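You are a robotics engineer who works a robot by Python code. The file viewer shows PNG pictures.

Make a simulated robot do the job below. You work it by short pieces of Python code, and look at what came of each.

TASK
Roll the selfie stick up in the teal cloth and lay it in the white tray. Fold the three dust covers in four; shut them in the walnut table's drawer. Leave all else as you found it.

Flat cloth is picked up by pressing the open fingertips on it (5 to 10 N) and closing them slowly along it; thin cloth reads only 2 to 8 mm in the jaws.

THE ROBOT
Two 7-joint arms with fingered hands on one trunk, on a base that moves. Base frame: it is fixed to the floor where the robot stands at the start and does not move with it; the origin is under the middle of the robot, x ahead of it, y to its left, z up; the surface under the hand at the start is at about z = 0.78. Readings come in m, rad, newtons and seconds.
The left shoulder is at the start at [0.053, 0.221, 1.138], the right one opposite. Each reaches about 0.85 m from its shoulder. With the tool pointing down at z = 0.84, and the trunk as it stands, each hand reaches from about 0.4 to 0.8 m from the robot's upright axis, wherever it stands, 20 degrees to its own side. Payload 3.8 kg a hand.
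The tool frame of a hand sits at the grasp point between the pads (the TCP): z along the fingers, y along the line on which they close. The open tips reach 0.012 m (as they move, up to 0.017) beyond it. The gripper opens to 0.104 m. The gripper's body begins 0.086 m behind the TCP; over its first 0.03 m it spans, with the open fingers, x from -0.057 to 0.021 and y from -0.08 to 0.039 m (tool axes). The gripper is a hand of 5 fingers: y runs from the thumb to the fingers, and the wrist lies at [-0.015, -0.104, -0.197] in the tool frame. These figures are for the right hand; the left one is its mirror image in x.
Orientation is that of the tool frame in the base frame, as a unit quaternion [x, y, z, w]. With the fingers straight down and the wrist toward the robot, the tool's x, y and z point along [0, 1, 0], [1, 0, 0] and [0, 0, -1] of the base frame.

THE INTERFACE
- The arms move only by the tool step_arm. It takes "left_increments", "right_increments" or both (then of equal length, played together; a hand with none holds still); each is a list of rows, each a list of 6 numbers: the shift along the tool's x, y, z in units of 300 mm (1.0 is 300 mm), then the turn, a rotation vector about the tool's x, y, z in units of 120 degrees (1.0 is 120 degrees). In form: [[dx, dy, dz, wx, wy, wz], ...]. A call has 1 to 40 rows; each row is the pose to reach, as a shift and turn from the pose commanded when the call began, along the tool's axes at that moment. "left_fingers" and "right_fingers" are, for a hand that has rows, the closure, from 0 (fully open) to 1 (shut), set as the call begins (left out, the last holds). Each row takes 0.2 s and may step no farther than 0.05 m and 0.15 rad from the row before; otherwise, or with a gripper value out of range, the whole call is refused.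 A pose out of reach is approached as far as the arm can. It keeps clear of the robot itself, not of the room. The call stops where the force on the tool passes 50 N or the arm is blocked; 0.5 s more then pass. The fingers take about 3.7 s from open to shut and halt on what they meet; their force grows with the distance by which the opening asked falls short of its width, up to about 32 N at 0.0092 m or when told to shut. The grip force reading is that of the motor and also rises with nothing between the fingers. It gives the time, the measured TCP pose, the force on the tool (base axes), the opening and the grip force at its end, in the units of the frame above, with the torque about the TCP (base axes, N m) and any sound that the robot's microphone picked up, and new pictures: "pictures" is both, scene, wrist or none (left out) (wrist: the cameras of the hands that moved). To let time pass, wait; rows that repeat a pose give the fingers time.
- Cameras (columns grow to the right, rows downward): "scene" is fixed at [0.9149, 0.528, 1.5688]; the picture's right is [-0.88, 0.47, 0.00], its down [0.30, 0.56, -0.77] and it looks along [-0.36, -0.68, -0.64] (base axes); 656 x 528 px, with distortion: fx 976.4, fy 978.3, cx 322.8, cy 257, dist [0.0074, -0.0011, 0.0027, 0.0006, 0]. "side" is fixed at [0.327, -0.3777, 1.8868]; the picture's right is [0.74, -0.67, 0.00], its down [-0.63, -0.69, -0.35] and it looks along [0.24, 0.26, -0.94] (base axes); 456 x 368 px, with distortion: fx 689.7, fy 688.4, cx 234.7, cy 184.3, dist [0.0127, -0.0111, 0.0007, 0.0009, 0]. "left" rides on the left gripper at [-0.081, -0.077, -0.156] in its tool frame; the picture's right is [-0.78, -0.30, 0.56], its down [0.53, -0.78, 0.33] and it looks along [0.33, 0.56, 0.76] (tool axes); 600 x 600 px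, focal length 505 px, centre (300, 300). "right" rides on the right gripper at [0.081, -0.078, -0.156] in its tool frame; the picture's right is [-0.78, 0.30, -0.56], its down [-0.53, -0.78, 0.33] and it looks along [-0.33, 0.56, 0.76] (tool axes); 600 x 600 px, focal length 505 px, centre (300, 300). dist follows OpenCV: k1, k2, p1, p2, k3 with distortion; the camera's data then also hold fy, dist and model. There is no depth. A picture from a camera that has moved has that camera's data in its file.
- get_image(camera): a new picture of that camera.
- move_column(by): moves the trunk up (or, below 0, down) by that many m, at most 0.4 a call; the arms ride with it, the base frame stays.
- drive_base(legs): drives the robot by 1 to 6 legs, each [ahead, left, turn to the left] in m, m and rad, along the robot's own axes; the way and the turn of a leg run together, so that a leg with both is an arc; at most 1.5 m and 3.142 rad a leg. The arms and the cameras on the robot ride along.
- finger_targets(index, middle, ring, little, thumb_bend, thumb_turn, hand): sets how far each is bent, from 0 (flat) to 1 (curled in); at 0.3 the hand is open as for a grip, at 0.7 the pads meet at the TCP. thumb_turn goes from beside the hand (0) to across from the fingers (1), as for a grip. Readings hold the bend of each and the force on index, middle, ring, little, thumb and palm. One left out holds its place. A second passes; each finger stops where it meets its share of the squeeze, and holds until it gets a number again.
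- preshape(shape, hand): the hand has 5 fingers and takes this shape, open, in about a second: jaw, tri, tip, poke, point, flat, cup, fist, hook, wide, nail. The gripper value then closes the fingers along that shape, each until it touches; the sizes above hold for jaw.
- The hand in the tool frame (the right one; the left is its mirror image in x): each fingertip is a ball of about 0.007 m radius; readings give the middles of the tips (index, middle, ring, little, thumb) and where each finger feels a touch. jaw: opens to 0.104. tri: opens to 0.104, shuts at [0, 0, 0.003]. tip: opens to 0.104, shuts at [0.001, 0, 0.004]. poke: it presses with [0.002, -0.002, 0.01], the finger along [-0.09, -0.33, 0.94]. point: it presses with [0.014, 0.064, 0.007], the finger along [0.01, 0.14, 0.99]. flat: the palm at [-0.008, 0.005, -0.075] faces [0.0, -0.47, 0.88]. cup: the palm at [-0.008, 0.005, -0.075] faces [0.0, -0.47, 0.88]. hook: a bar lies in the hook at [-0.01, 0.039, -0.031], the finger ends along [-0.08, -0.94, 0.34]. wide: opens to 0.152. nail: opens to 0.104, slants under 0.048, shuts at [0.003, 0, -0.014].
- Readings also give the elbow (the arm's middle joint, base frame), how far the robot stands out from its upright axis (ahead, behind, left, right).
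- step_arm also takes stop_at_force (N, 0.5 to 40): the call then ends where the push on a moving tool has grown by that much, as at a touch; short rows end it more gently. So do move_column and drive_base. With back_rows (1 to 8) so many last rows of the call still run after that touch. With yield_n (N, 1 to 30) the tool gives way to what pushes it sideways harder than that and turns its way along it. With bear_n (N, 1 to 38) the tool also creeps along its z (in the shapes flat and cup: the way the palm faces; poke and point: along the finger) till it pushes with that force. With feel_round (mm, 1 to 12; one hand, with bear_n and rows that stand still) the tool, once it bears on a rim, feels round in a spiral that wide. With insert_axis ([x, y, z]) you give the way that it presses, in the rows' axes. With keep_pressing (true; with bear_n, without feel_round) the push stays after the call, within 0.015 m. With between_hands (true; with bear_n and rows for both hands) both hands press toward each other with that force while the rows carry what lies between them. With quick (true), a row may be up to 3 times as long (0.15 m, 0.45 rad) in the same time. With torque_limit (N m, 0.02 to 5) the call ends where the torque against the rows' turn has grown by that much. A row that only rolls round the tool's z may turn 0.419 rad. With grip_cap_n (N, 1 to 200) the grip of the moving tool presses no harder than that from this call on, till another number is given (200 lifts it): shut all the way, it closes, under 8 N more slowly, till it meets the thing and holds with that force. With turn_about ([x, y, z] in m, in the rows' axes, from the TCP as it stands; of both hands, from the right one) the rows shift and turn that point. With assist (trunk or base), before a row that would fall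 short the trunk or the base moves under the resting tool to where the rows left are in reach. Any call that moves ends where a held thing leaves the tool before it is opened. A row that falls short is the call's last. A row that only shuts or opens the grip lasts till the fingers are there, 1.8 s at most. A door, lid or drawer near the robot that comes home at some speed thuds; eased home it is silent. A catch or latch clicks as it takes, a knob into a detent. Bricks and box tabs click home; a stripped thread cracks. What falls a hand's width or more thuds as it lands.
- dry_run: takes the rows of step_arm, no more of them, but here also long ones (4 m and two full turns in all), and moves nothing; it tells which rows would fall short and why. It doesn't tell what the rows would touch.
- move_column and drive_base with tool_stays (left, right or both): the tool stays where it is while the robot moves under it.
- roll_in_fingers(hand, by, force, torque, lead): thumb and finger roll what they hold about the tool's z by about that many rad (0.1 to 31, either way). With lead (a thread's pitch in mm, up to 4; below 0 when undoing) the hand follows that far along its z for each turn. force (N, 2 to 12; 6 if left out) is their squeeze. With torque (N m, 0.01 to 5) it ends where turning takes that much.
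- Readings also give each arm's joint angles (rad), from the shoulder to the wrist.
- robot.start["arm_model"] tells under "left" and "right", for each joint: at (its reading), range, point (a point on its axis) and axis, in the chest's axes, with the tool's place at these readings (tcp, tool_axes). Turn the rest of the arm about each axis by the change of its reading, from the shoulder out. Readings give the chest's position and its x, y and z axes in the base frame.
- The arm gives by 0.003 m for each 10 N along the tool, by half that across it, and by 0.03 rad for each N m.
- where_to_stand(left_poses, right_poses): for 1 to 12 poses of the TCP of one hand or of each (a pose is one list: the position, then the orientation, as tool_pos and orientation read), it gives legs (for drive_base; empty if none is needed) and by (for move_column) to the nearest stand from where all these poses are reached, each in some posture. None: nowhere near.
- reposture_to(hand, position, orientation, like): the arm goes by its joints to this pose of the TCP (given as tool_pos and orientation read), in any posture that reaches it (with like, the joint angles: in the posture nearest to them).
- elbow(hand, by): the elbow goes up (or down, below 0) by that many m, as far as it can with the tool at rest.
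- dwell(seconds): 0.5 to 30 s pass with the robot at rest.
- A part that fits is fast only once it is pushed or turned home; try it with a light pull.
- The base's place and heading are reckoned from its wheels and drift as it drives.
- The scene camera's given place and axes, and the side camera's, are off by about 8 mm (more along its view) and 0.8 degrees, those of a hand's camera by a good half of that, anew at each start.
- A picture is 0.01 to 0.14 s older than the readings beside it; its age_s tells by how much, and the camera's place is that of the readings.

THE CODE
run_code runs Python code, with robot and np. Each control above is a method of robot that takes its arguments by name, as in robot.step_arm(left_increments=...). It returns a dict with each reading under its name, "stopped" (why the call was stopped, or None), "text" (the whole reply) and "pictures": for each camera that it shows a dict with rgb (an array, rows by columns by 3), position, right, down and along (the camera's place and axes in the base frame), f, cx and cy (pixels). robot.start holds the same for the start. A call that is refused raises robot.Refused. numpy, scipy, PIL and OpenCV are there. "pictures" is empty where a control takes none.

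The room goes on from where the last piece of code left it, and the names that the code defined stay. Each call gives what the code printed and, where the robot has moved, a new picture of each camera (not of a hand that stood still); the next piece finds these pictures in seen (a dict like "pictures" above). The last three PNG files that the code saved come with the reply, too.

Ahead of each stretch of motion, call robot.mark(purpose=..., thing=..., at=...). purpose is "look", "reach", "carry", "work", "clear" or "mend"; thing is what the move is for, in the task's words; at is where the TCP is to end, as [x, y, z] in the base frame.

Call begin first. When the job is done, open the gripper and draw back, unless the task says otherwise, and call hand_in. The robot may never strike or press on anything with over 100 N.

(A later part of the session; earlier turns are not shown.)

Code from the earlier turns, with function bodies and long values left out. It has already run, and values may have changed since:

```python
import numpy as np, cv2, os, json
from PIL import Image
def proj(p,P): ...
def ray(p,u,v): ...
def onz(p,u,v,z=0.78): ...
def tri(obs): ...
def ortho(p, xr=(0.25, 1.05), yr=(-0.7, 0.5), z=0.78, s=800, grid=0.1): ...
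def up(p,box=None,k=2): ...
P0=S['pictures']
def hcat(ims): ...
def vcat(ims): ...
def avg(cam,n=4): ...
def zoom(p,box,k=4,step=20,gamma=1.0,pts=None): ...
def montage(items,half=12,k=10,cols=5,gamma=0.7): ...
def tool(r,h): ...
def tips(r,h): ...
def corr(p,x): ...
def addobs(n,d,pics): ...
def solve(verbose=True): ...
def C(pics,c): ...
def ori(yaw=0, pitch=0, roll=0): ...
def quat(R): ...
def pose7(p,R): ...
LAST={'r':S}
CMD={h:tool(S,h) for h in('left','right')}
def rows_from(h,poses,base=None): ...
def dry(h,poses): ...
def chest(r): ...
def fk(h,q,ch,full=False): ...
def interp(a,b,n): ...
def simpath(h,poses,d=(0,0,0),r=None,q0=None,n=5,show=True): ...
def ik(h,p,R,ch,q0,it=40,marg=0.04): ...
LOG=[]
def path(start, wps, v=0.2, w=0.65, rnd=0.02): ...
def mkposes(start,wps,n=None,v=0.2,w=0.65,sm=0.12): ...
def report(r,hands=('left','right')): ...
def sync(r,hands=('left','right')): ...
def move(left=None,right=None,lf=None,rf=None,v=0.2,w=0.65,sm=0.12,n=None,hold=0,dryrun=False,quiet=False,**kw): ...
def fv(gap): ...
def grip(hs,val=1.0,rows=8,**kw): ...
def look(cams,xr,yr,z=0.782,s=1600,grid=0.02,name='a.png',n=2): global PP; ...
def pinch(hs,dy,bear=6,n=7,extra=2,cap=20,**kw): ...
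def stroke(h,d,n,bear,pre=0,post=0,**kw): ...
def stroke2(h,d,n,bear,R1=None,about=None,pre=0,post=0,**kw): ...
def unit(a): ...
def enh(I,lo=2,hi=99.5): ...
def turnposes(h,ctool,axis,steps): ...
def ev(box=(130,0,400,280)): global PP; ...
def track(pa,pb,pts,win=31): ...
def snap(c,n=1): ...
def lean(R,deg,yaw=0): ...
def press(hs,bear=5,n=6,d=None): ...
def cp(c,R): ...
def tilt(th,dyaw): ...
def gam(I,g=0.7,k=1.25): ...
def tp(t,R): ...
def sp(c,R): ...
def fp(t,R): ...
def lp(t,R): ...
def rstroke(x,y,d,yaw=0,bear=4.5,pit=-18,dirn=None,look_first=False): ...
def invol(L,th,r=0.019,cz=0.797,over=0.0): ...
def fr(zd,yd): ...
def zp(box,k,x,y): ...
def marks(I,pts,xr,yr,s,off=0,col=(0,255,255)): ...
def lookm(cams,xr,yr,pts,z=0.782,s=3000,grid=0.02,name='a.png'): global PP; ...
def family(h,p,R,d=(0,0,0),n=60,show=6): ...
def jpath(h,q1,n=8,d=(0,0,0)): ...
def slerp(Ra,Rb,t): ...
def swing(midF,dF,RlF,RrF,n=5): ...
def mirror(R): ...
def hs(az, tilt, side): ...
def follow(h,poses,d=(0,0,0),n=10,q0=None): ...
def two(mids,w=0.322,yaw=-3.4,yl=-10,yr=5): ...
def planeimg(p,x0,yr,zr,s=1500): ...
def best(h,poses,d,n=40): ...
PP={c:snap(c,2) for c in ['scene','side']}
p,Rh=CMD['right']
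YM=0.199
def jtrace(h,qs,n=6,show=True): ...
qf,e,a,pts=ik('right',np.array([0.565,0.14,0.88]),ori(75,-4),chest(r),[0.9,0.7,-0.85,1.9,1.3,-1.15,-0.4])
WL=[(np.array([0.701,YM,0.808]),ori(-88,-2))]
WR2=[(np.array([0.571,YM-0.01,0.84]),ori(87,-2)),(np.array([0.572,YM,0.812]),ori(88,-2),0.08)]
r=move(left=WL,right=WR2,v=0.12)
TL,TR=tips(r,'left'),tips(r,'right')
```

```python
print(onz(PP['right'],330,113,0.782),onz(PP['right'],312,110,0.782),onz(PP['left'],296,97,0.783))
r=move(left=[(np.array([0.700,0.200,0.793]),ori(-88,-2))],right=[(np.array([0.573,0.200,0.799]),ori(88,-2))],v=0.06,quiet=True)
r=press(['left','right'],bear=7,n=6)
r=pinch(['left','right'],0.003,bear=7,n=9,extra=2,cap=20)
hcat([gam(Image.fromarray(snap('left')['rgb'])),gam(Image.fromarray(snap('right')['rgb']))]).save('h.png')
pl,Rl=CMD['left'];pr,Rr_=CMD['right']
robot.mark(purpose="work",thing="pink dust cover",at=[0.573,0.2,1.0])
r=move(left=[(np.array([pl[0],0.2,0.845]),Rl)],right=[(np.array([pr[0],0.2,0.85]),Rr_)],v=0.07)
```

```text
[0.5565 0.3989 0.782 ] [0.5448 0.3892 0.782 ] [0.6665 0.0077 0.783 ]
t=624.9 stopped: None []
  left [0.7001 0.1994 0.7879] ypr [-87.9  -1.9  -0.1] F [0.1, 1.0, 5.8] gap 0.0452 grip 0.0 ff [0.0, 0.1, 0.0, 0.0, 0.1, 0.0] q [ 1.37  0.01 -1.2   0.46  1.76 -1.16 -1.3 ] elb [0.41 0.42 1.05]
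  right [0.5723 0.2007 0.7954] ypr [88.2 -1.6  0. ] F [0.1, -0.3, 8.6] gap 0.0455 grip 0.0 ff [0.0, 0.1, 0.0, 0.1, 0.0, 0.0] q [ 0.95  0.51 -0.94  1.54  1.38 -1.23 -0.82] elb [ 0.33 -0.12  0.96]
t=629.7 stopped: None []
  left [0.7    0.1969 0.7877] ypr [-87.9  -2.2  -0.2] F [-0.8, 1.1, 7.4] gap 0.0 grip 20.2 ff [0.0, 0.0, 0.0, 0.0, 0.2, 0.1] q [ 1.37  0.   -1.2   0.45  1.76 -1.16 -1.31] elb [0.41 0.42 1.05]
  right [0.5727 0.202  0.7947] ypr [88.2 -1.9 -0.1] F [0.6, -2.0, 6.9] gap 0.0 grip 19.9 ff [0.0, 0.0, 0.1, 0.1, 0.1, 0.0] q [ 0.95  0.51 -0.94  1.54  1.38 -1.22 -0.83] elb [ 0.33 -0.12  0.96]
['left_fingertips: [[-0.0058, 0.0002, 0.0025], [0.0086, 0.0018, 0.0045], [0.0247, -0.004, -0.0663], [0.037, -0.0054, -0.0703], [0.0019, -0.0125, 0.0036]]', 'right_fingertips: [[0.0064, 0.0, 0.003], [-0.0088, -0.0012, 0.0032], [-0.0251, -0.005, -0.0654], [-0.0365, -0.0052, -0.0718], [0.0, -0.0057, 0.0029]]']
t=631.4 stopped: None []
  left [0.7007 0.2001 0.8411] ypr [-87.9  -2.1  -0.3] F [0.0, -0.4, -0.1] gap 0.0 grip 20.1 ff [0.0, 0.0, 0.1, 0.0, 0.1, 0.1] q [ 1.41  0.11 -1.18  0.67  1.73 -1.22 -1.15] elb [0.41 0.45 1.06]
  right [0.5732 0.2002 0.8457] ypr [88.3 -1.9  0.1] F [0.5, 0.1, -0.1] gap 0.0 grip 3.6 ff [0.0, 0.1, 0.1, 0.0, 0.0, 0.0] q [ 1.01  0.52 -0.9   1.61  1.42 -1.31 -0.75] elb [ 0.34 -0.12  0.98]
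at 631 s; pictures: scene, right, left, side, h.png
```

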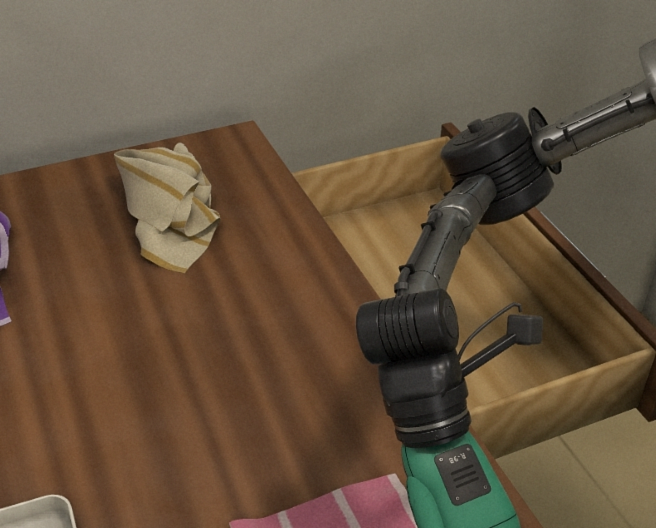

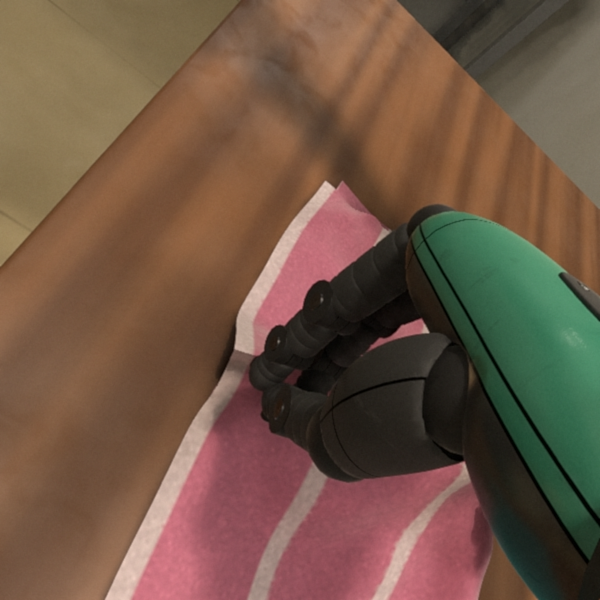

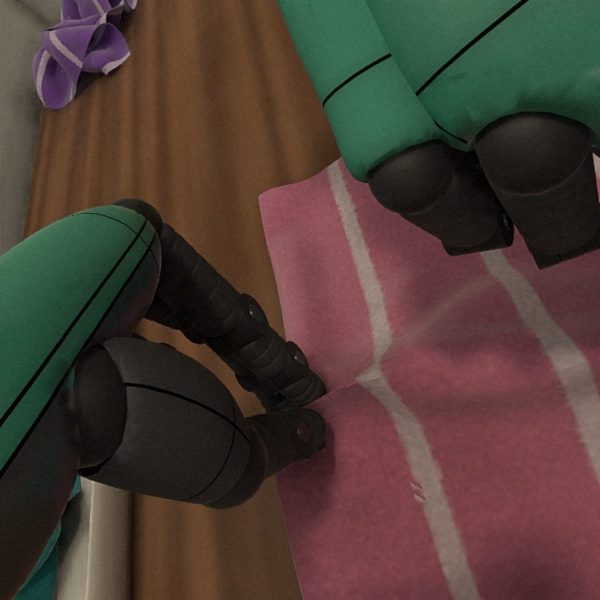

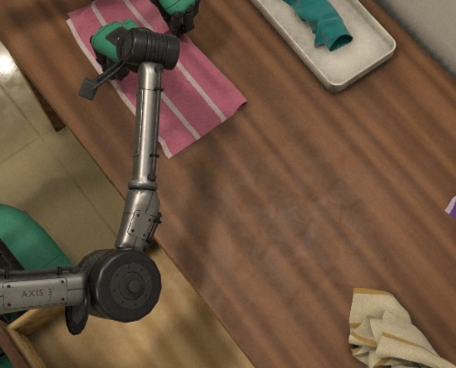

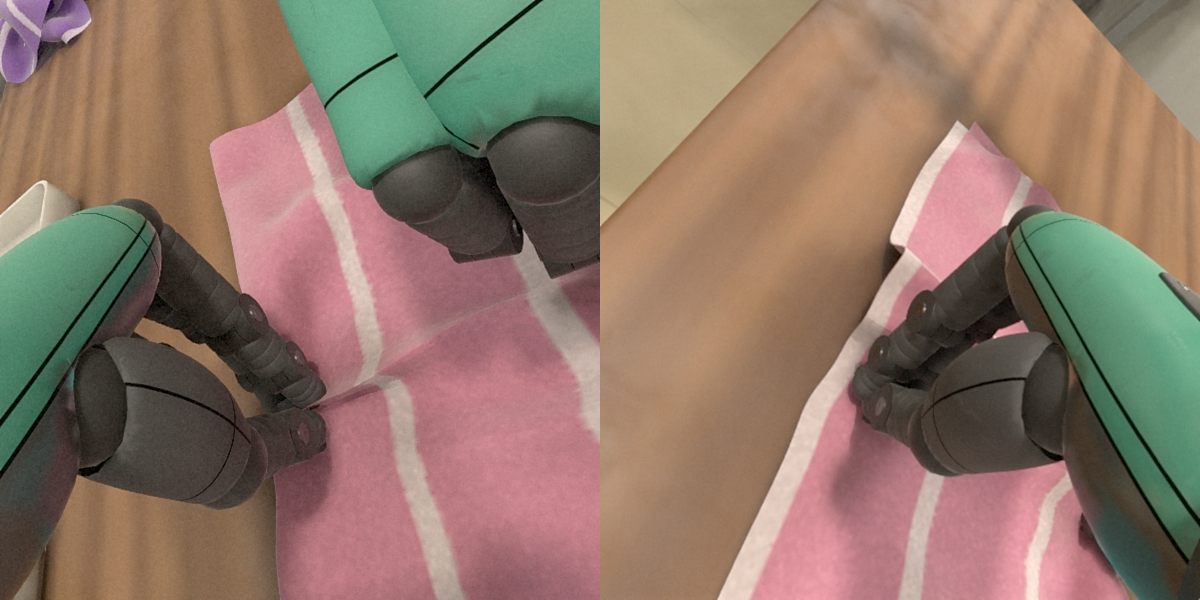

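```python
import re
def grab(t,k):
    m=re.search(k+r': (\[.*?\])\n',t); return np.array(eval(m.group(1))) if m else None
for t in LOG[-5:]:
    print(t.split('\n')[0], [ (h,grab(t,h+'_ft_force').tolist(),grab(t,h+'_moment').tolist()) for h in ('left','right')])
print(re.search(r'right_fingertips: .*',LOG[-3]).group(0)); print(re.search(r'left_fingertips: .*',LOG[-3]).group(0))
print(LOG[-3][-700:])
PP={c:snap(c,1) for c in ['left','right','side']}
hcat([ortho(PP[c],(0.50,0.76),(0.0,0.42),z=0.785,s=1700,grid=0.02) for c in ('right','side')]).save('g.png')
```

```text
clock: 622.3 [('left', [-0.1, -0.5, 0.4], [0.1, -0.01, 0.02]), ('right', [0.6, 0.3, -0.1], [-0.03, 0.09, 0.05])]
clock: 623.3 [('left', [0.2, -0.3, 0.5], [0.09, 0.02, 0.0]), ('right', [0.3, 0.0, -0.2], [0.01, 0.05, 0.01])]
clock: 624.9 [('left', [0.1, 1.0, 5.8], [0.24, 0.01, 0.01]), ('right', [0.1, -0.3, 8.6], [-0.28, 0.09, 0.01])]
clock: 629.7 [('left', [-0.8, 1.1, 7.4], [0.09, 0.01, 0.02]), ('right', [0.6, -2.0, 6.9], [-0.04, 0.08, 0.03])]
clock: 631.4 [('left', [0.0, -0.4, -0.1], [0.06, 0.02, 0.0]), ('right', [0.5, 0.1, -0.1], [0.0, 0.07, 0.03])]
right_fingertips: [[0.009, 0.0301, 0.004], [-0.0089, 0.0289, 0.0047], [-0.0245, -0.0075, -0.0562], [-0.0361, -0.0077, -0.0623], [-0.0004, -0.0306, 0.003]]
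left_fingertips: [[-0.0089, 0.0286, 0.0037], [0.0095, 0.0294, 0.0042], [0.0246, -0.0072, -0.0554], [0.036, -0.0085, -0.0623], [0.0009, -0.031, 0.0031]]
ht_finger forces: [0.0, 0.1, 0.0, 0.1, 0.0, 0.0]
right_fingertips: [[0.009, 0.0301, 0.004], [-0.0089, 0.0289, 0.0047], [-0.0245, -0.0075, -0.0562], [-0.0361, -0.0077, -0.0623], [-0.0004, -0.0306, 0.003]]
right_joint angles: [0.951, 0.51, -0.937, 1.545, 1.384, -1.225, -0.822]
right_elbow: [0.3337, -0.1209, 0.9639]
left joints allow a turn about the tool's z of: [0.0, -1.92]
right joints allow a turn about the tool's z of: [2.443, -1.92]
trunk travel left (down, up): [-0.215, 0.241]
robot x, y, heading: [0.0772, 0.2217, -0.004]
stands out: [0.69, 0.39, 0.36, 0.42]
chest position: [0.0898, 0.2219, 1.1427]
chest axes: [[0.9886, 0.0003, -0.1507], [-0.0003, 1.0, -0.0002], [0.1507, 0.0002, 0.9886]]
at 631 s; pictures: g.png
```

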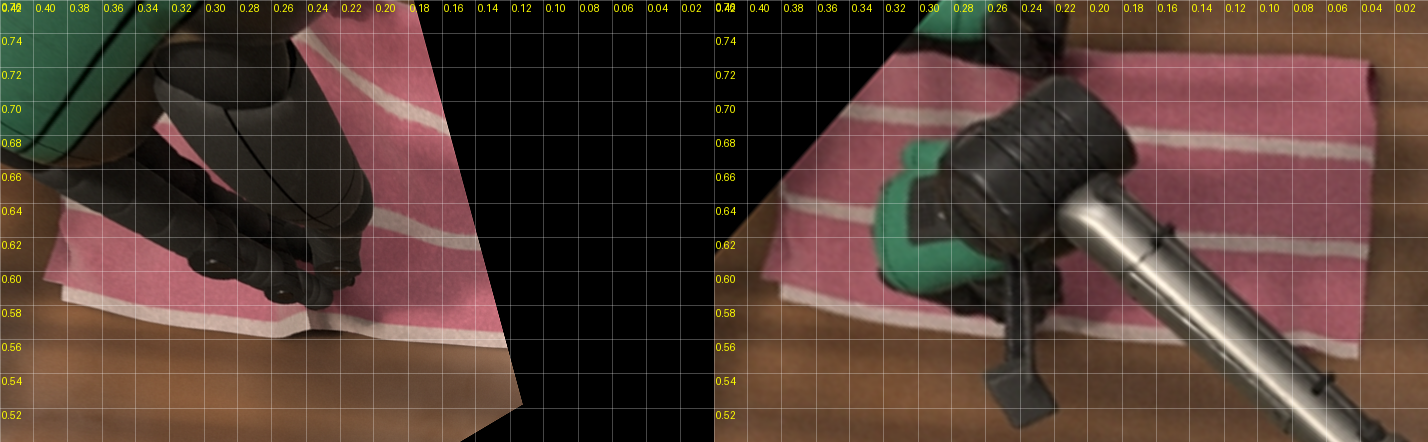

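```python
def cop(h,r0,r1):
    dF=np.array(r1[h+'_ft_force'])-np.array(r0[h+'_ft_force']); dM=np.array(r1[h+'_moment'])-np.array(r0[h+'_moment'])
    R=tool(r1,h)[1]; c=np.array([-(dM[1]+0.010*dF[0])/dF[2],(dM[0]-0.010*dF[1])/dF[2],0]); return dF[2].round(1),(R.T@c)[:2].round(4)
robot.mark(purpose="mend",thing="pink dust cover",at=[0.591,0.216,0.795])
r=move(left=[(np.array([0.702,0.203,0.825]),ori(-88,-2))],right=[(np.array([0.590,0.216,0.83]),ori(86,1))],rf=fv(0.047),v=0.05,hold=5,quiet=True)
r=move(right=[(np.array([0.590,0.216,0.803]),ori(86,1))],v=0.06,hold=1)
TR=tips(r,'right'); r0=r
lookm(['right'],(0.52,0.70),(0.10,0.42),[TR[0],TR[1],TR[4]],z=0.786,s=3000,name='g.png')
```

```text
t=634.8 stopped: None []
  right [0.5899 0.2164 0.7985] ypr [86.1  0.9 -0. ] F [0.8, 0.0, 0.3] gap 0.047 grip 0.0 ff [0.0, 0.1, 0.0, 0.0, 0.0, 0.0] q [ 1.    0.43 -0.96  1.47  1.32 -1.24 -0.76] elb [ 0.35 -0.1   0.97]
at 635 s; pictures: scene, right, left, side, g.png
```

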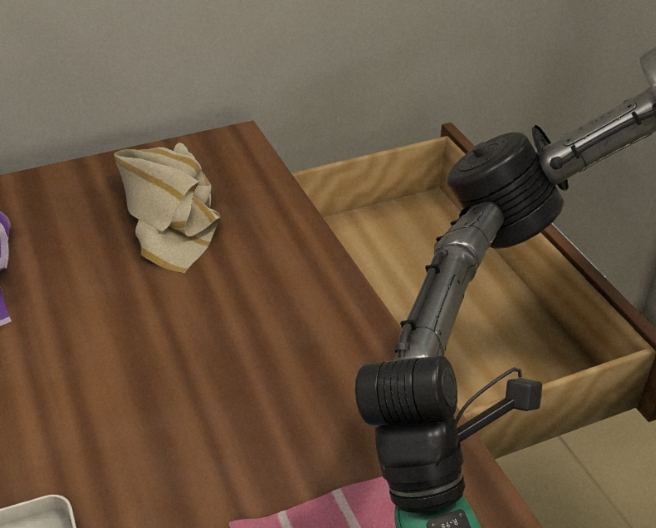

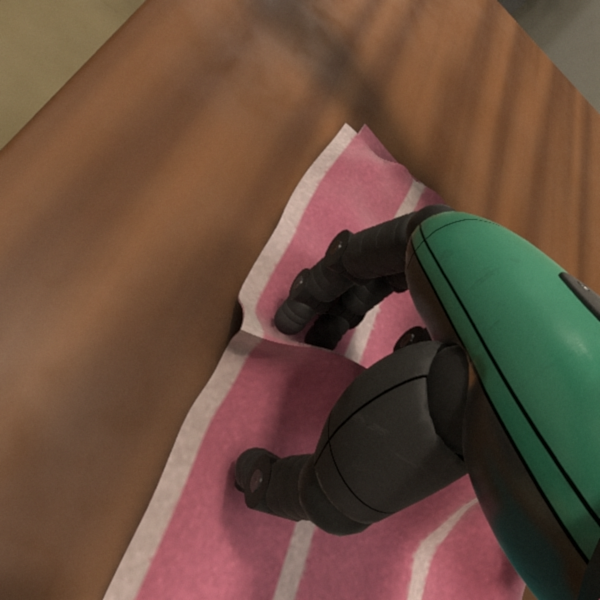

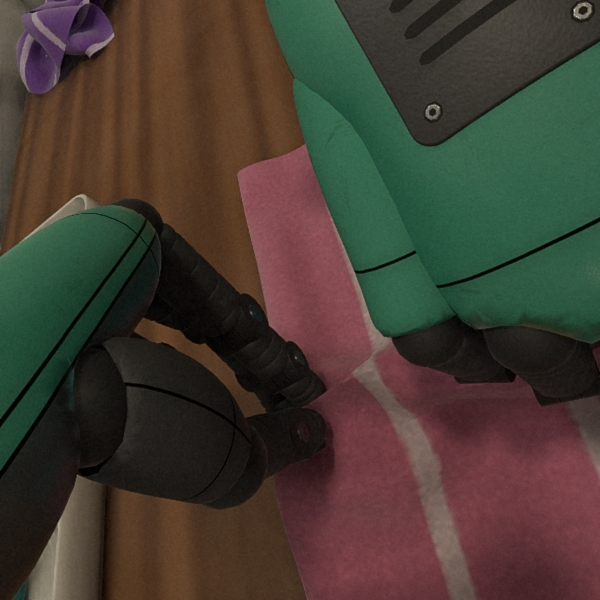

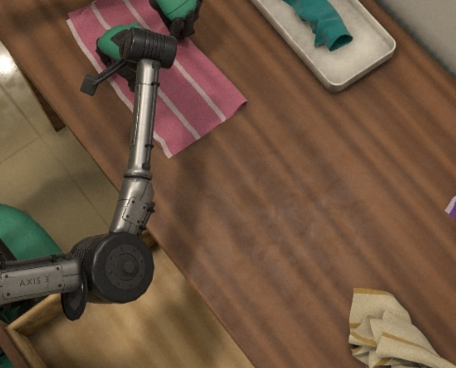

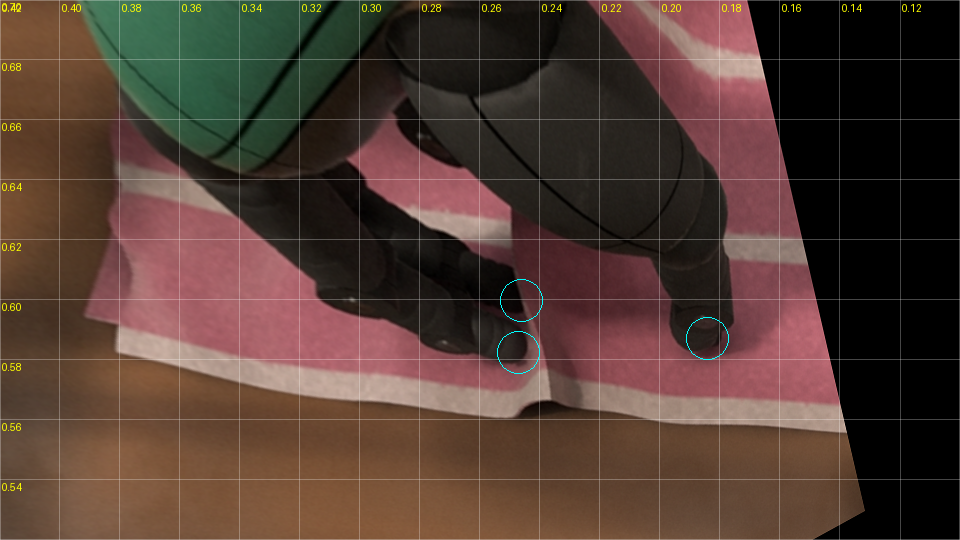

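```python
r=press(['right'],bear=7,n=5); c=cop('right',r0,r); print(c)
if abs(c[1][1])<0.024:
    r=pinch(['right'],0.003,bear=7,n=9,extra=2,cap=20)
    pl,Rl=CMD['left'];pr,Rr_=CMD['right']
    robot.mark(purpose="work",thing="pink dust cover",at=[0.58,0.205,1.0])
    r=move(left=[(np.array([0.704,0.205,0.855]),Rl)],right=[(np.array([0.585,0.21,0.86]),ori(88,0))],v=0.07)
```

```text
t=636.3 stopped: None []
  right [0.5907 0.2168 0.7954] ypr [86.   0.5 -0.1] F [1.3, -1.1, 7.7] gap 0.0458 grip 0.1 ff [0.0, 0.0, 0.0, 0.0, 0.0, 0.0] q [ 1.    0.43 -0.96  1.46  1.32 -1.23 -0.77] elb [ 0.35 -0.1   0.97]
(np.float64(7.4), array([0.0001, 0.0299]))
at 636 s; pictures: scene, right, side
```

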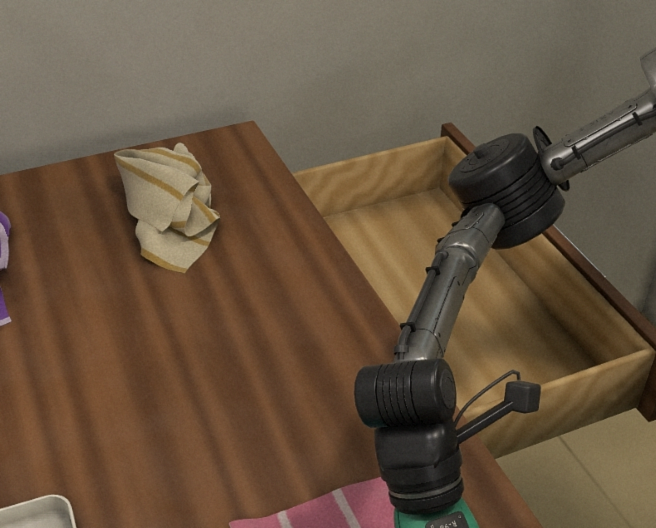

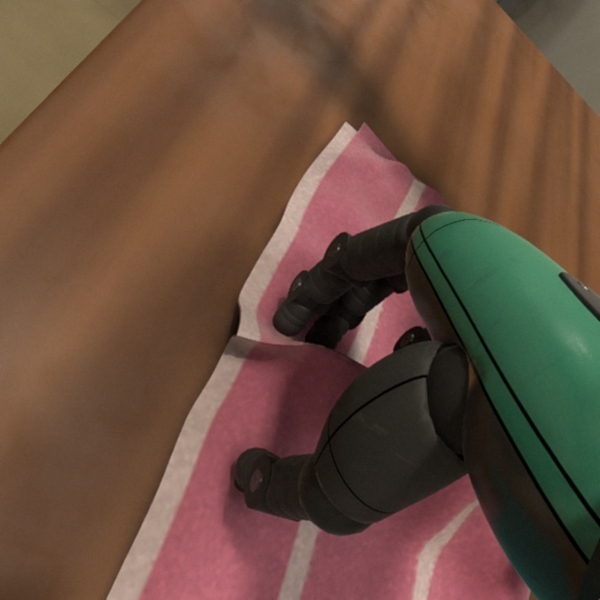

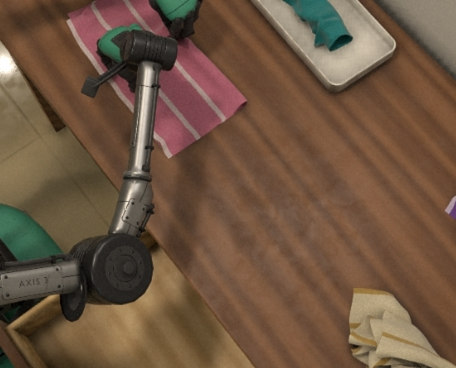

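```python
def tilt(d,bear=7,n=3):
    a={h+'_increments':[[0,0,0,float(d[h])/120,0,0]]*n for h in d}
    r=robot.step_arm(**a,bear_n=bear); LAST['r']=r; LOG.append(r['text']); sync(r,list(d)); report(r,list(d)); return r
r=tilt({'right':-1.0}); c=cop('right',r0,r); print(c)
```

```text
t=637.2 stopped: None []
  right [0.5907 0.2173 0.795 ] ypr [85.8 -0.6  0.1] F [1.2, 0.0, 5.6] gap 0.047 grip 0.0 ff [0.1, 0.0, 0.0, 0.0, 0.0, 0.0] q [ 0.99  0.43 -0.95  1.46  1.34 -1.22 -0.78] elb [ 0.35 -0.1   0.96]
(np.float64(5.3), array([-0.0109,  0.0216]))
at 637 s; pictures: scene, side
```

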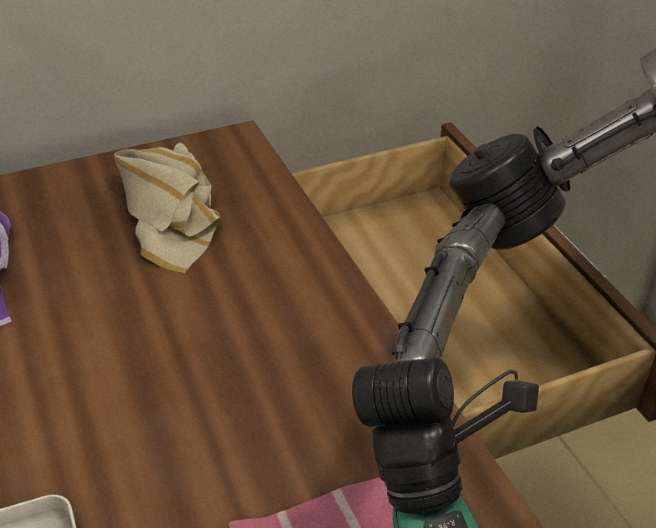

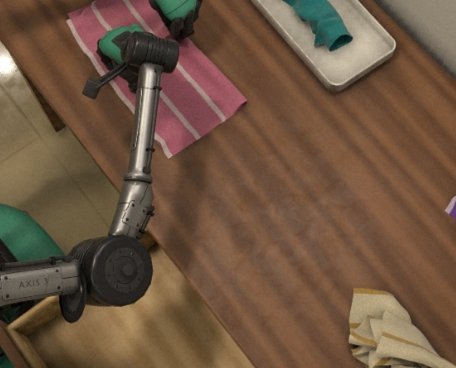

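```python
r=pinch(['right'],0.002,bear=8,n=9,extra=2,cap=20)
gam(Image.fromarray(snap('right')['rgb'])).save('h.png')
pl,Rl=CMD['left'];pr,Rr_=CMD['right']
robot.mark(purpose="work",thing="pink dust cover",at=[0.58,0.205,1.0])
r=move(left=[(np.array([0.704,0.205,0.855]),Rl)],right=[(np.array([0.586,0.212,0.86]),ori(88,-1))],v=0.07)
```

```text
t=641.8 stopped: None []
  right [0.5903 0.2189 0.7945] ypr [85.8 -0.2  0.2] F [0.0, -1.1, 8.1] gap 0.0 grip 20.0 ff [0.0, 0.0, 0.0, 0.0, 0.1, 0.0] q [ 0.99  0.43 -0.95  1.45  1.33 -1.23 -0.78] elb [ 0.35 -0.1   0.97]
['left_fingertips: [[-0.0058, 0.0002, 0.0025], [0.0086, 0.0018, 0.0045], [0.0247, -0.004, -0.0663], [0.037, -0.0054, -0.0703], [0.0022, -0.0121, 0.0033]]', 'right_fingertips: [[0.0107, -0.0001, 0.0028], [-0.0088, 0.0034, 0.004], [-0.0246, -0.0049, -0.066], [-0.0366, -0.0058, -0.07], [0.0002, -0.0131, 0.0033]]']
t=643.7 stopped: None []
  left [0.7043 0.2051 0.8511] ypr [-87.8  -1.7  -0.1] F [-0.2, -0.2, 0.5] gap 0.0 grip 19.8 ff [0.0, 0.0, 0.0, 0.0, 0.1, 0.1] q [ 1.43  0.11 -1.16  0.66  1.71 -1.24 -1.14] elb [0.41 0.45 1.06]
  right [0.5864 0.2122 0.8554] ypr [88.3 -0.5 -0.1] F [0.8, 0.0, -0.3] gap 0.0 grip 20.2 ff [0.0, 0.0, 0.1, 0.0, 0.0, 0.1] q [ 1.06  0.46 -0.9   1.54  1.39 -1.34 -0.74] elb [ 0.36 -0.11  0.98]
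at 644 s; pictures: scene, right, left, side, h.png
```

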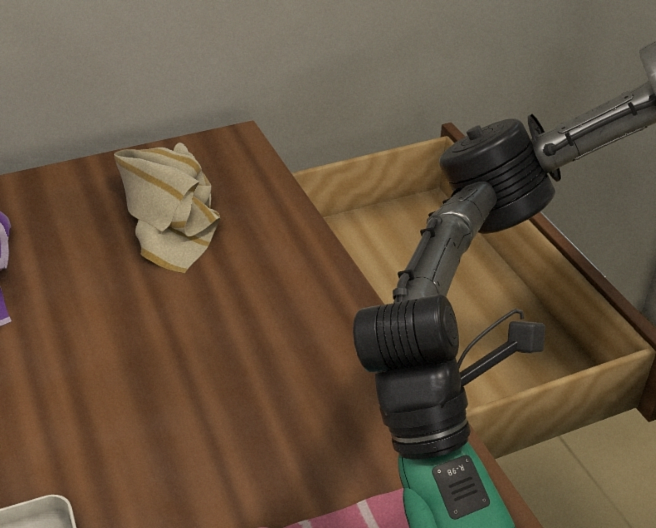

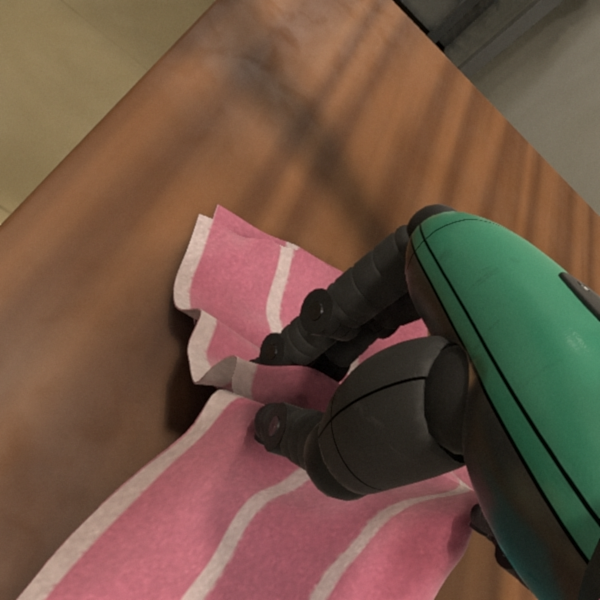

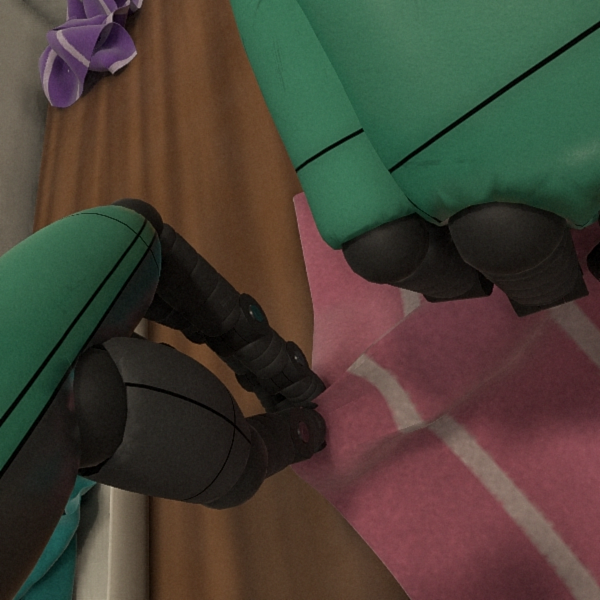

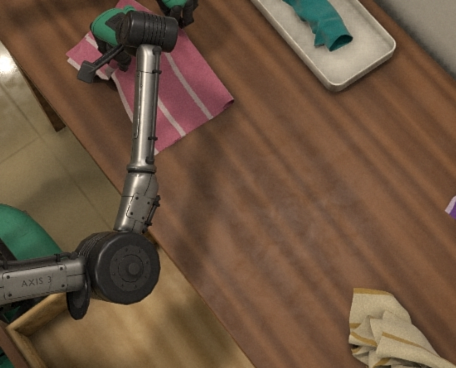

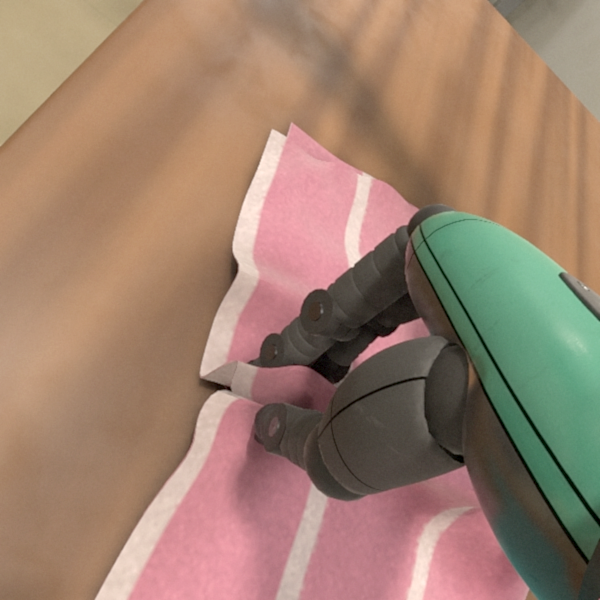

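```python
WL=[(np.array([0.695,0.205,0.93]),ori(-88,-2)),(np.array([0.675,0.203,1.005]),ori(-88,-4))]
WR2=[(np.array([0.571,0.208,0.935]),ori(88,-2)),(np.array([0.550,0.203,1.01]),ori(88,-4))]
r=move(left=WL,right=WR2,dryrun=True)
if 'every row is in reach' in r['text']:
    r=move(left=WL,right=WR2,v=0.1,hold=2)
```

```text
6 rows; every row is in reach
left 
t=646.2 stopped: None []
  left [0.6756 0.203  1.0015] ypr [-87.9  -3.8  -0.1] F [-2.2, -0.6, 0.3] gap 0.0 grip 19.6 ff [0.1, 0.0, 0.0, 0.0, 0.1, 0.0] q [ 1.6   0.27 -1.14  1.01  1.78 -1.36 -0.85] elb [0.42 0.5  1.11]
  right [0.5495 0.2035 1.0053] ypr [88.2 -3.7  0.2] F [2.6, 0.3, -0.8] gap 0.0 grip 19.3 ff [0.1, 0.1, 0.0, 0.0, 0.1, 0.0] q [ 1.21  0.51 -0.75  1.75  1.54 -1.54 -0.5 ] elb [ 0.37 -0.12  1.03]
at 646 s; pictures: scene, right, left, side
```

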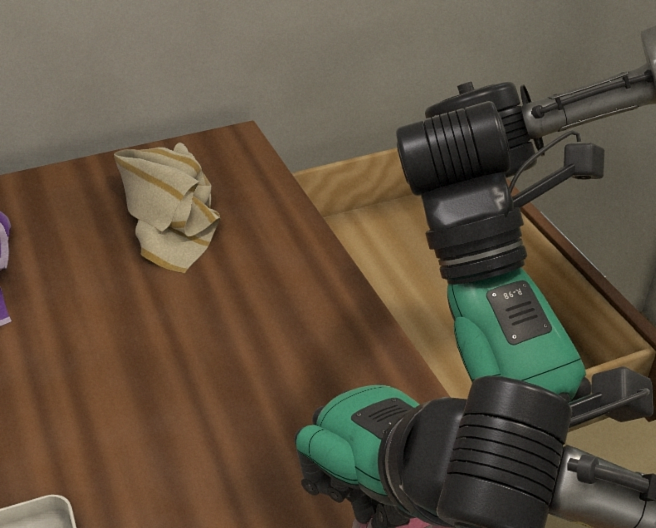

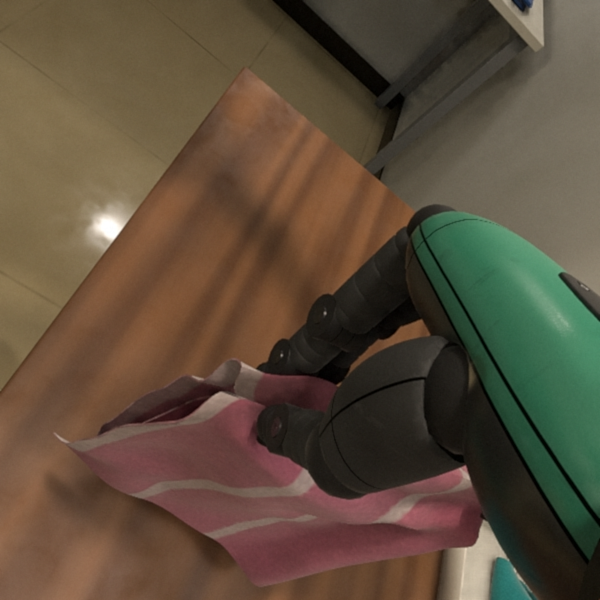

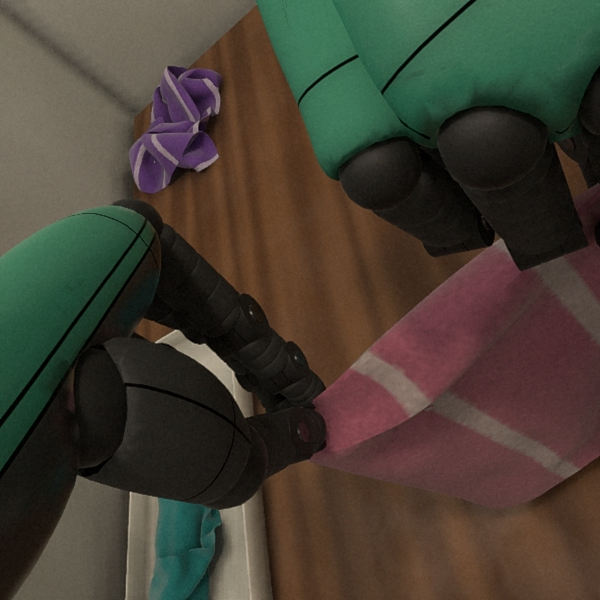

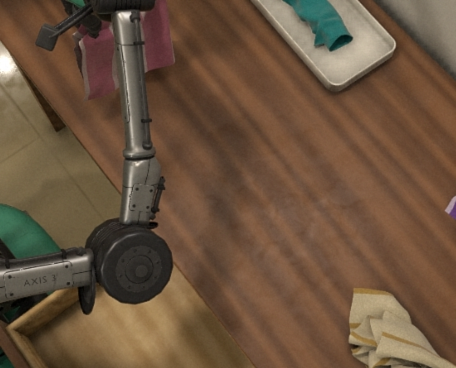

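```python
C_=snap('scene',2)
print([onz(C_,*uv,0.0).round(3) for uv in [(442,377),(540,345),(640,314)]])
print('drawer',[onz(C_,*uv,0.737).round(3) for uv in [(446,138),(296,173),(652,351),(465,413)]],[onz(C_,*uv,0.66).round(3) for uv in [(440,187),(326,216)]])
for z in (0.65,0.66,0.67): print(z,onz(C_,440,187,z))
print(LAST['r']['stands out'])
Image.fromarray(P0['scene']['rgb']).resize((984,792)).save('g.png')
```

```text
[array([-0.024, -0.622,  0.   ]), array([-0.275, -0.606,  0.   ]), array([-0.548, -0.584,  0.   ])]
drawer [array([ 0.137, -0.492,  0.737]), array([ 0.385, -0.51 ,  0.737]), array([ 0.167, -0.   ,  0.737]), array([ 0.42 , -0.019,  0.737])] [array([ 0.151, -0.475,  0.66 ]), array([ 0.346, -0.488,  0.66 ])]
0.65 [ 0.1422 -0.4861  0.65  ]
0.66 [ 0.1505 -0.4749  0.66  ]
0.67 [ 0.1589 -0.4637  0.67  ]
[0.66, 0.39, 0.36, 0.42]
at 648 s; pictures: g.png
```

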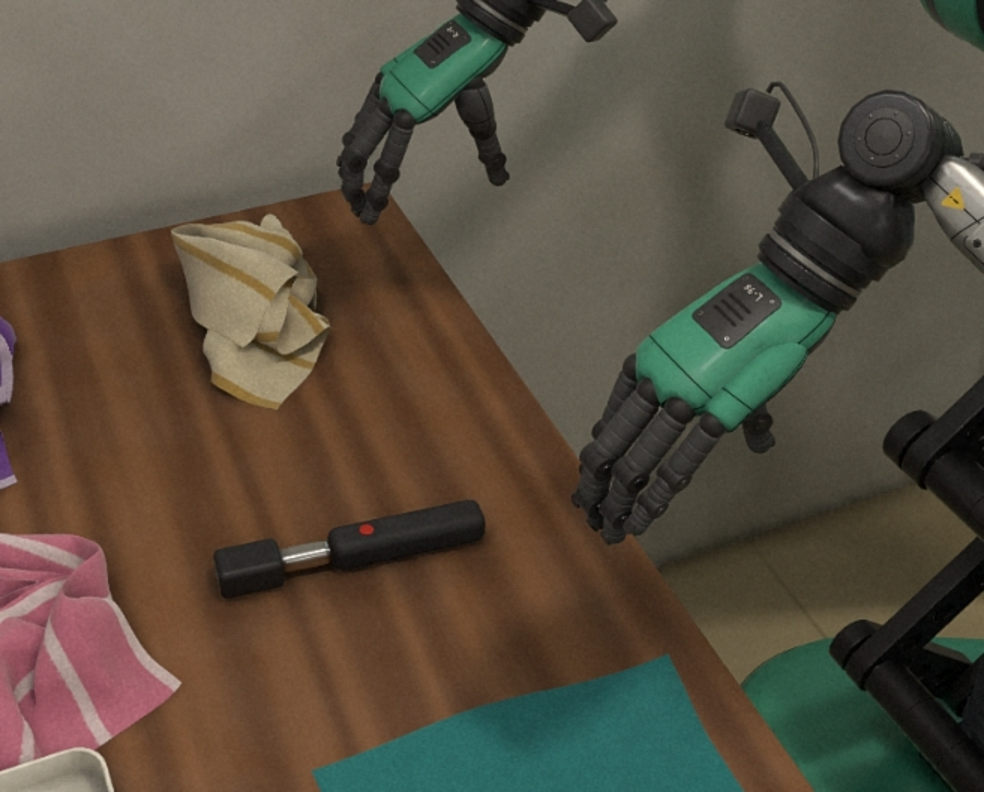

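```python
C_=snap('scene',6)
a=zoom(C_,(540,130,656,380),k=4,step=20,gamma=0.6)
b=zoom(P0['scene'],(540,130,656,380),k=4,step=20,gamma=0.6)
hcat([a,b]).save('g.png')
print({k:v for k,v in robot.start.items() if k not in('pictures','arm_model','text')}.keys()); print(robot.start['text'][-900:])
```

```text
dict_keys(['stopped', 'clock', 'left_tool_pos', 'left_orientation', 'left_ft_force', 'left_moment', 'left_finger_gap', 'left_grip_force', 'left_shape', 'left_bend', 'left_finger forces', 'left_fingertips', 'left_joint angles', 'left_elbow', 'right_tool_pos', 'right_orientation', 'right_ft_force', 'right_moment', 'right_finger_gap', 'right_grip_force', 'right_shape', 'right_bend', 'right_finger forces', 'right_fingertips', 'right_joint angles', 'right_elbow', 'trunk travel left (down, up)', 'robot x, y, heading', 'stands out', 'chest position', 'chest axes'])
0.557, -1.19, 1.986, 0.81, -1.695, 1.234]
left_elbow: [0.308, 0.3523, 1.0762]
right_tool_pos: [0.4683, -0.3667, 0.9236]
right_orientation: [0.704, 0.71, 0.002, 0.002]
right_ft_force: [0.0, 0.0, 0.0]
right_moment: [0.0, 0.0, 0.0]
right_finger_gap: 0.1038
right_grip_force: 0.0
right_shape: jaw
right_bend: [0.3, 0.3, 0.3, 0.3, 0.3, 0.97]
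right_finger forces: [0.0, 0.1, 0.0, 0.1, 0.0, 0.0]
right_fingertips: [[0.0063, 0.0584, 0.0031], [-0.0119, 0.0589, 0.0046], [-0.0281, 0.0583, 0.0], [-0.0431, 0.0574, -0.0187], [0.0001, -0.0587, 0.0021]]
right_joint angles: [-0.138, 1.318, 0.349, 2.147, 1.087, -1.164, 0.51]
right_elbow: [0.0621, -0.506, 1.07]
trunk travel left (down, up): [-0.217, 0.239]
robot x, y, heading: [0.0026, 0.002, -0.001]
stands out: [0.58, 0.32, 0.42, 0.58]
chest position: [0.0138, -0.0001, 1.1437]
chest axes: [[0.9886, 0.0, -0.1508], [0.0, 1.0, 0.0001], [0.1508, -0.0001, 0.9886]]
at 648 s; pictures: g.png
```

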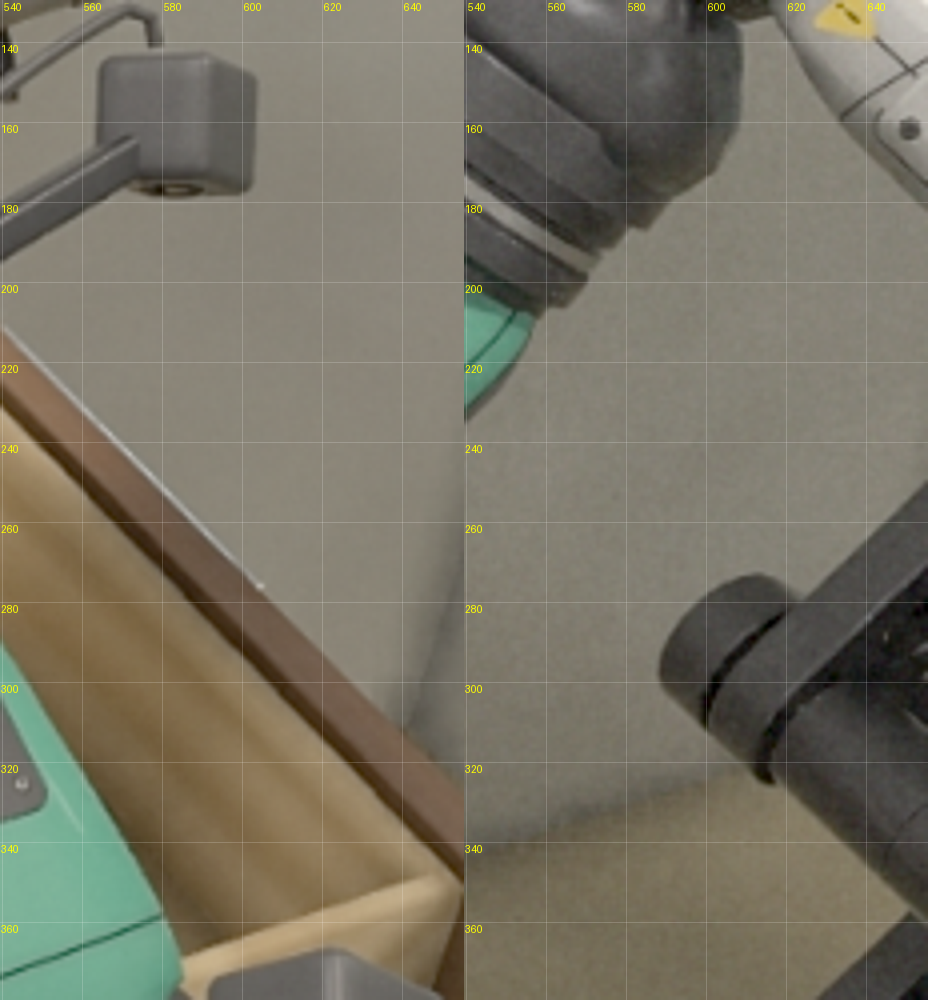

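```python
prev=None
for t in LOG:
    m=re.search(r'stands out: (\[.*?\])',t); b=re.search(r'robot x, y, heading: (\[.*?\])',t)
    if m and b:
        s=(eval(m.group(1))[1],tuple(np.round(eval(b.group(1)),2)))
        if s!=prev: print(s); prev=s
Ca=dict(C_); Ca['position']=np.array(C_['position'])-np.array([0.0026,0.002,0])
Cb=dict(C_); Cb['position']=np.array(C_['position'])-np.array([0.198,0.003,0])
print('knee',tri([(Ca,604,292),(Cb,476,341)]))
print('knee front',tri([(Ca,589,295),(Cb,460,344)]))
print(robot.where_to_stand(left_poses=[pose7((0.338,-0.45,0.84),ori(-90,-25)),pose7((0.338,-0.275,0.68),ori(-90,-25))],right_poses=[pose7((0.215,-0.45,0.84),ori(90,10)),pose7((0.215,-0.275,0.68),ori(90,25))])['text'][:300])
cpos=np.array(LAST['r']['robot x, y, heading'])
for bx,by in [(-0.08,0.0),(-0.08,0.04),(-0.07,0.08)]:
    d=(bx-cpos[0],by-cpos[1],0); print(bx,by)
    pl=CMD['left'][0]+d; pr=CMD['right'][0]+d
    for h,seq in (('left',[(pl,CMD['left'][1]),(np.array([0.345,-0.2,0.96]),ori(-90,-20)),(np.array([0.33,-0.44,0.85]),ori(-90,-32)),(np.array([0.338,-0.275,0.68]),ori(-90,-30))]),('right',[(pr,CMD['right'][1]),(np.array([0.222,-0.2,0.96]),ori(90,5)),(np.array([0.207,-0.44,0.85]),ori(90,15)),(np.array([0.215,-0.275,0.68]),ori(90,25))])):
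        simpath(h,seq,d=d)
```

```text
(0.32, (np.float64(0.0), np.float64(0.0), np.float64(-0.0)))
(0.33, (np.float64(0.15), np.float64(-0.0), np.float64(-0.0)))
(0.34, (np.float64(0.2), np.float64(0.0), np.float64(-0.0)))
(0.32, (np.float64(0.0), np.float64(0.0), np.float64(-0.0)))
(0.39, (np.float64(0.08), np.float64(0.15), np.float64(0.0)))
(0.39, (np.float64(0.08), np.float64(0.22), np.float64(-0.0)))
knee (array([ 0.1473, -0.1093,  0.737 ]), [0.12008985427654555, 0.2298488546182803])
knee front (array([ 0.1653, -0.1159,  0.734 ]), [0.22209479229194173, 0.3385980642747296])
legs: [[-0.225, -0.3, 0.0], [0.0, 0.0, -0.262]]
by: -0.2
-0.08 0.0
   left [ 0.518 -0.019  1.005] err 0.000 0.00 (max 0.000 0.00) q [ 1.6   0.27 -1.13  1.01  1.78 -1.37 -0.85] elbow [0.26 0.27 1.11] wrist [0.53 0.1  1.19]
   left [ 0.345 -0.2    0.96 ] err 0.000 0.00 (max 0.000 0.00) q [ 1.33  0.25 -1.22  1.65  1.51 -0.88 -0.36] elbow [0.24 0.27 1.04] wrist [ 0.36 -0.03  1.11]
   left [ 0.33 -0.44  0.85] err 0.033 0.05 (max 0.033 0.05) q [ 1.26 -0.36 -1.57  0.9   1.97 -0.3  -0.92] elbow [0.21 0.09 1.02] wrist [ 0.32 -0.21  0.96]
   left [ 0.338 -0.275  0.68 ] err 0.000 0.00 (max 0.014 0.03) q [ 0.85 -0.14 -1.26  0.8   1.98 -0.58 -1.55] elbow [0.16 0.15 0.92] wrist [ 0.35 -0.09  0.8 ]
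   right [ 0.393 -0.019  1.01 ] err 0.000 0.00 (max 0.000 0.00) q [ 1.33  0.6  -0.9   1.75  1.66 -1.42 -0.5 ] elbow [ 0.22 -0.37  1.06] wrist [ 0.4  -0.14  1.2 ]
   right [ 0.222 -0.2    0.96 ] err 0.000 0.00 (max 0.000 0.00) q [ 0.99  1.59 -0.73  2.43  2.04 -1.22 -0.78] elbow [-0.   -0.51  1.14] wrist [ 0.24 -0.29  1.17]
   right [ 0.207 -0.44   0.85 ] err 0.000 0.00 (max 0.000 0.00) q [ 0.95  1.95 -1.19  2.05  2.08 -1.12 -1.61] elbow [-0.08 -0.5   1.2 ] wrist [ 0.22 -0.49  1.07]
   right [ 0.215 -0.275  0.68 ] err 0.000 0.00 (max 0.000 0.00) q [ 0.72  1.33 -1.29  2.13  1.13 -0.96 -0.74] elbow [ 0.03 -0.5   1.06] wrist [ 0.23 -0.29  0.9 ]
-0.08 0.04
   left [0.518 0.021 1.005] err 0.000 0.00 (max 0.000 0.00) q [ 1.6   0.27 -1.13  1.01  1.78 -1.37 -0.85] elbow [0.26 0.31 1.11] wrist [0.53 0.14 1.19]
   left [ 0.345 -0.2    0.96 ] err 0.000 0.00 (max 0.000 0.00) q [ 1.36  0.12 -1.26  1.54  1.49 -0.85 -0.34] elbow [0.25 0.27 1.04] wrist [ 0.36 -0.03  1.11]
   left [ 0.33 -0.44  0.85] err 0.066 0.10 (max 0.066 0.10) q [ 1.24 -0.36 -1.57  0.94  1.83 -0.24 -0.79] elbow [0.21 0.13 1.01] wrist [ 0.31 -0.18  0.96]
   left [ 0.338 -0.275  0.68 ] err 0.000 0.00 (max 0.045 0.07) q [ 0.96 -0.34 -1.45  0.49  2.37 -0.57 -1.77] elbow [0.17 0.14 0.96] wrist [ 0.35 -0.09  0.8 ]
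   right [0.393 0.021 1.01 ] err 0.000 0.00 (max 0.000 0.00) q [ 1.33  0.6  -0.9   1.75  1.66 -1.42 -0.5 ] elbow [ 0.22 -0.33  1.06] wrist [ 0.4 -0.1  1.2]
   right [ 0.222 -0.2    0.96 ] err 0.000 0.00 (max 0.000 0.00) q [ 0.96  1.75 -0.74  2.39  2.16 -1.19 -0.98] elbow [-0.03 -0.47  1.18] wrist [ 0.24 -0.29  1.17]
   right [ 0.207 -0.44   0.85 ] err 0.000 0.00 (max 0.000 0.00) q [ 0.99  1.94 -1.24  1.93  2.1  -1.18 -1.73] elbow [-0.08 -0.46  1.2 ] wrist [ 0.22 -0.49  1.07]
   right [ 0.215 -0.275  0.68 ] err 0.000 0.00 (max 0.000 0.00) q [ 0.77  1.42 -1.35  2.09  1.23 -0.89 -0.88] elbow [ 0.02 -0.47  1.08] wrist [ 0.23 -0.29  0.9 ]
-0.07 0.08
   left [0.528 0.061 1.005] err 0.000 0.00 (max 0.000 0.00) q [ 1.6   0.27 -1.13  1.01  1.78 -1.37 -0.85] elbow [0.27 0.35 1.11] wrist [0.54 0.18 1.19]
   left [ 0.345 -0.2    0.96 ] err 0.000 0.00 (max 0.000 0.00) q [ 1.39  0.01 -1.3   1.44  1.46 -0.82 -0.3 ] elbow [0.26 0.27 1.05] wrist [ 0.36 -0.03  1.11]
   left [ 0.33 -0.44  0.85] err 0.098 0.13 (max 0.098 0.13) q [ 1.21 -0.36 -1.57  0.99  1.61 -0.19 -0.6 ] elbow [0.21 0.17 1.01] wrist [ 0.3  -0.14  0.96]
   left [ 0.338 -0.275  0.68 ] err 0.017 0.03 (max 0.076 0.10) q [ 0.97 -0.36 -1.57  0.56  2.46 -0.43 -1.74] elbow [0.18 0.17 0.96] wrist [ 0.34 -0.07  0.81]
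   right [0.403 0.061 1.01 ] err 0.000 0.00 (max 0.000 0.00) q [ 1.33  0.6  -0.9   1.75  1.66 -1.42 -0.5 ] elbow [ 0.23 -0.29  1.06] wrist [ 0.41 -0.06  1.2 ]
   right [ 0.222 -0.2    0.96 ] err 0.000 0.00 (max 0.000 0.00) q [ 0.98  1.91 -0.82  2.36  2.28 -1.19 -1.19] elbow [-0.06 -0.42  1.2 ] wrist [ 0.24 -0.29  1.17]
   right [ 0.207 -0.44   0.85 ] err 0.000 0.00 (max 0.000 0.00) q [ 1.07  1.94 -1.31  1.82  2.12 -1.24 -1.84] elbow [-0.08 -0.42  1.19] wrist [ 0.22 -0.49  1.07]
   right [ 0.215 -0.275  0.68 ] err 0.000 0.00 (max 0.000 0.00) q [ 0.85  1.52 -1.45  2.06  1.33 -0.82 -1.02] elbow [ 0.01 -0.43  1.11] wrist [ 0.23 -0.29  0.9 ]
at 648 s; pictures: scene, side
```

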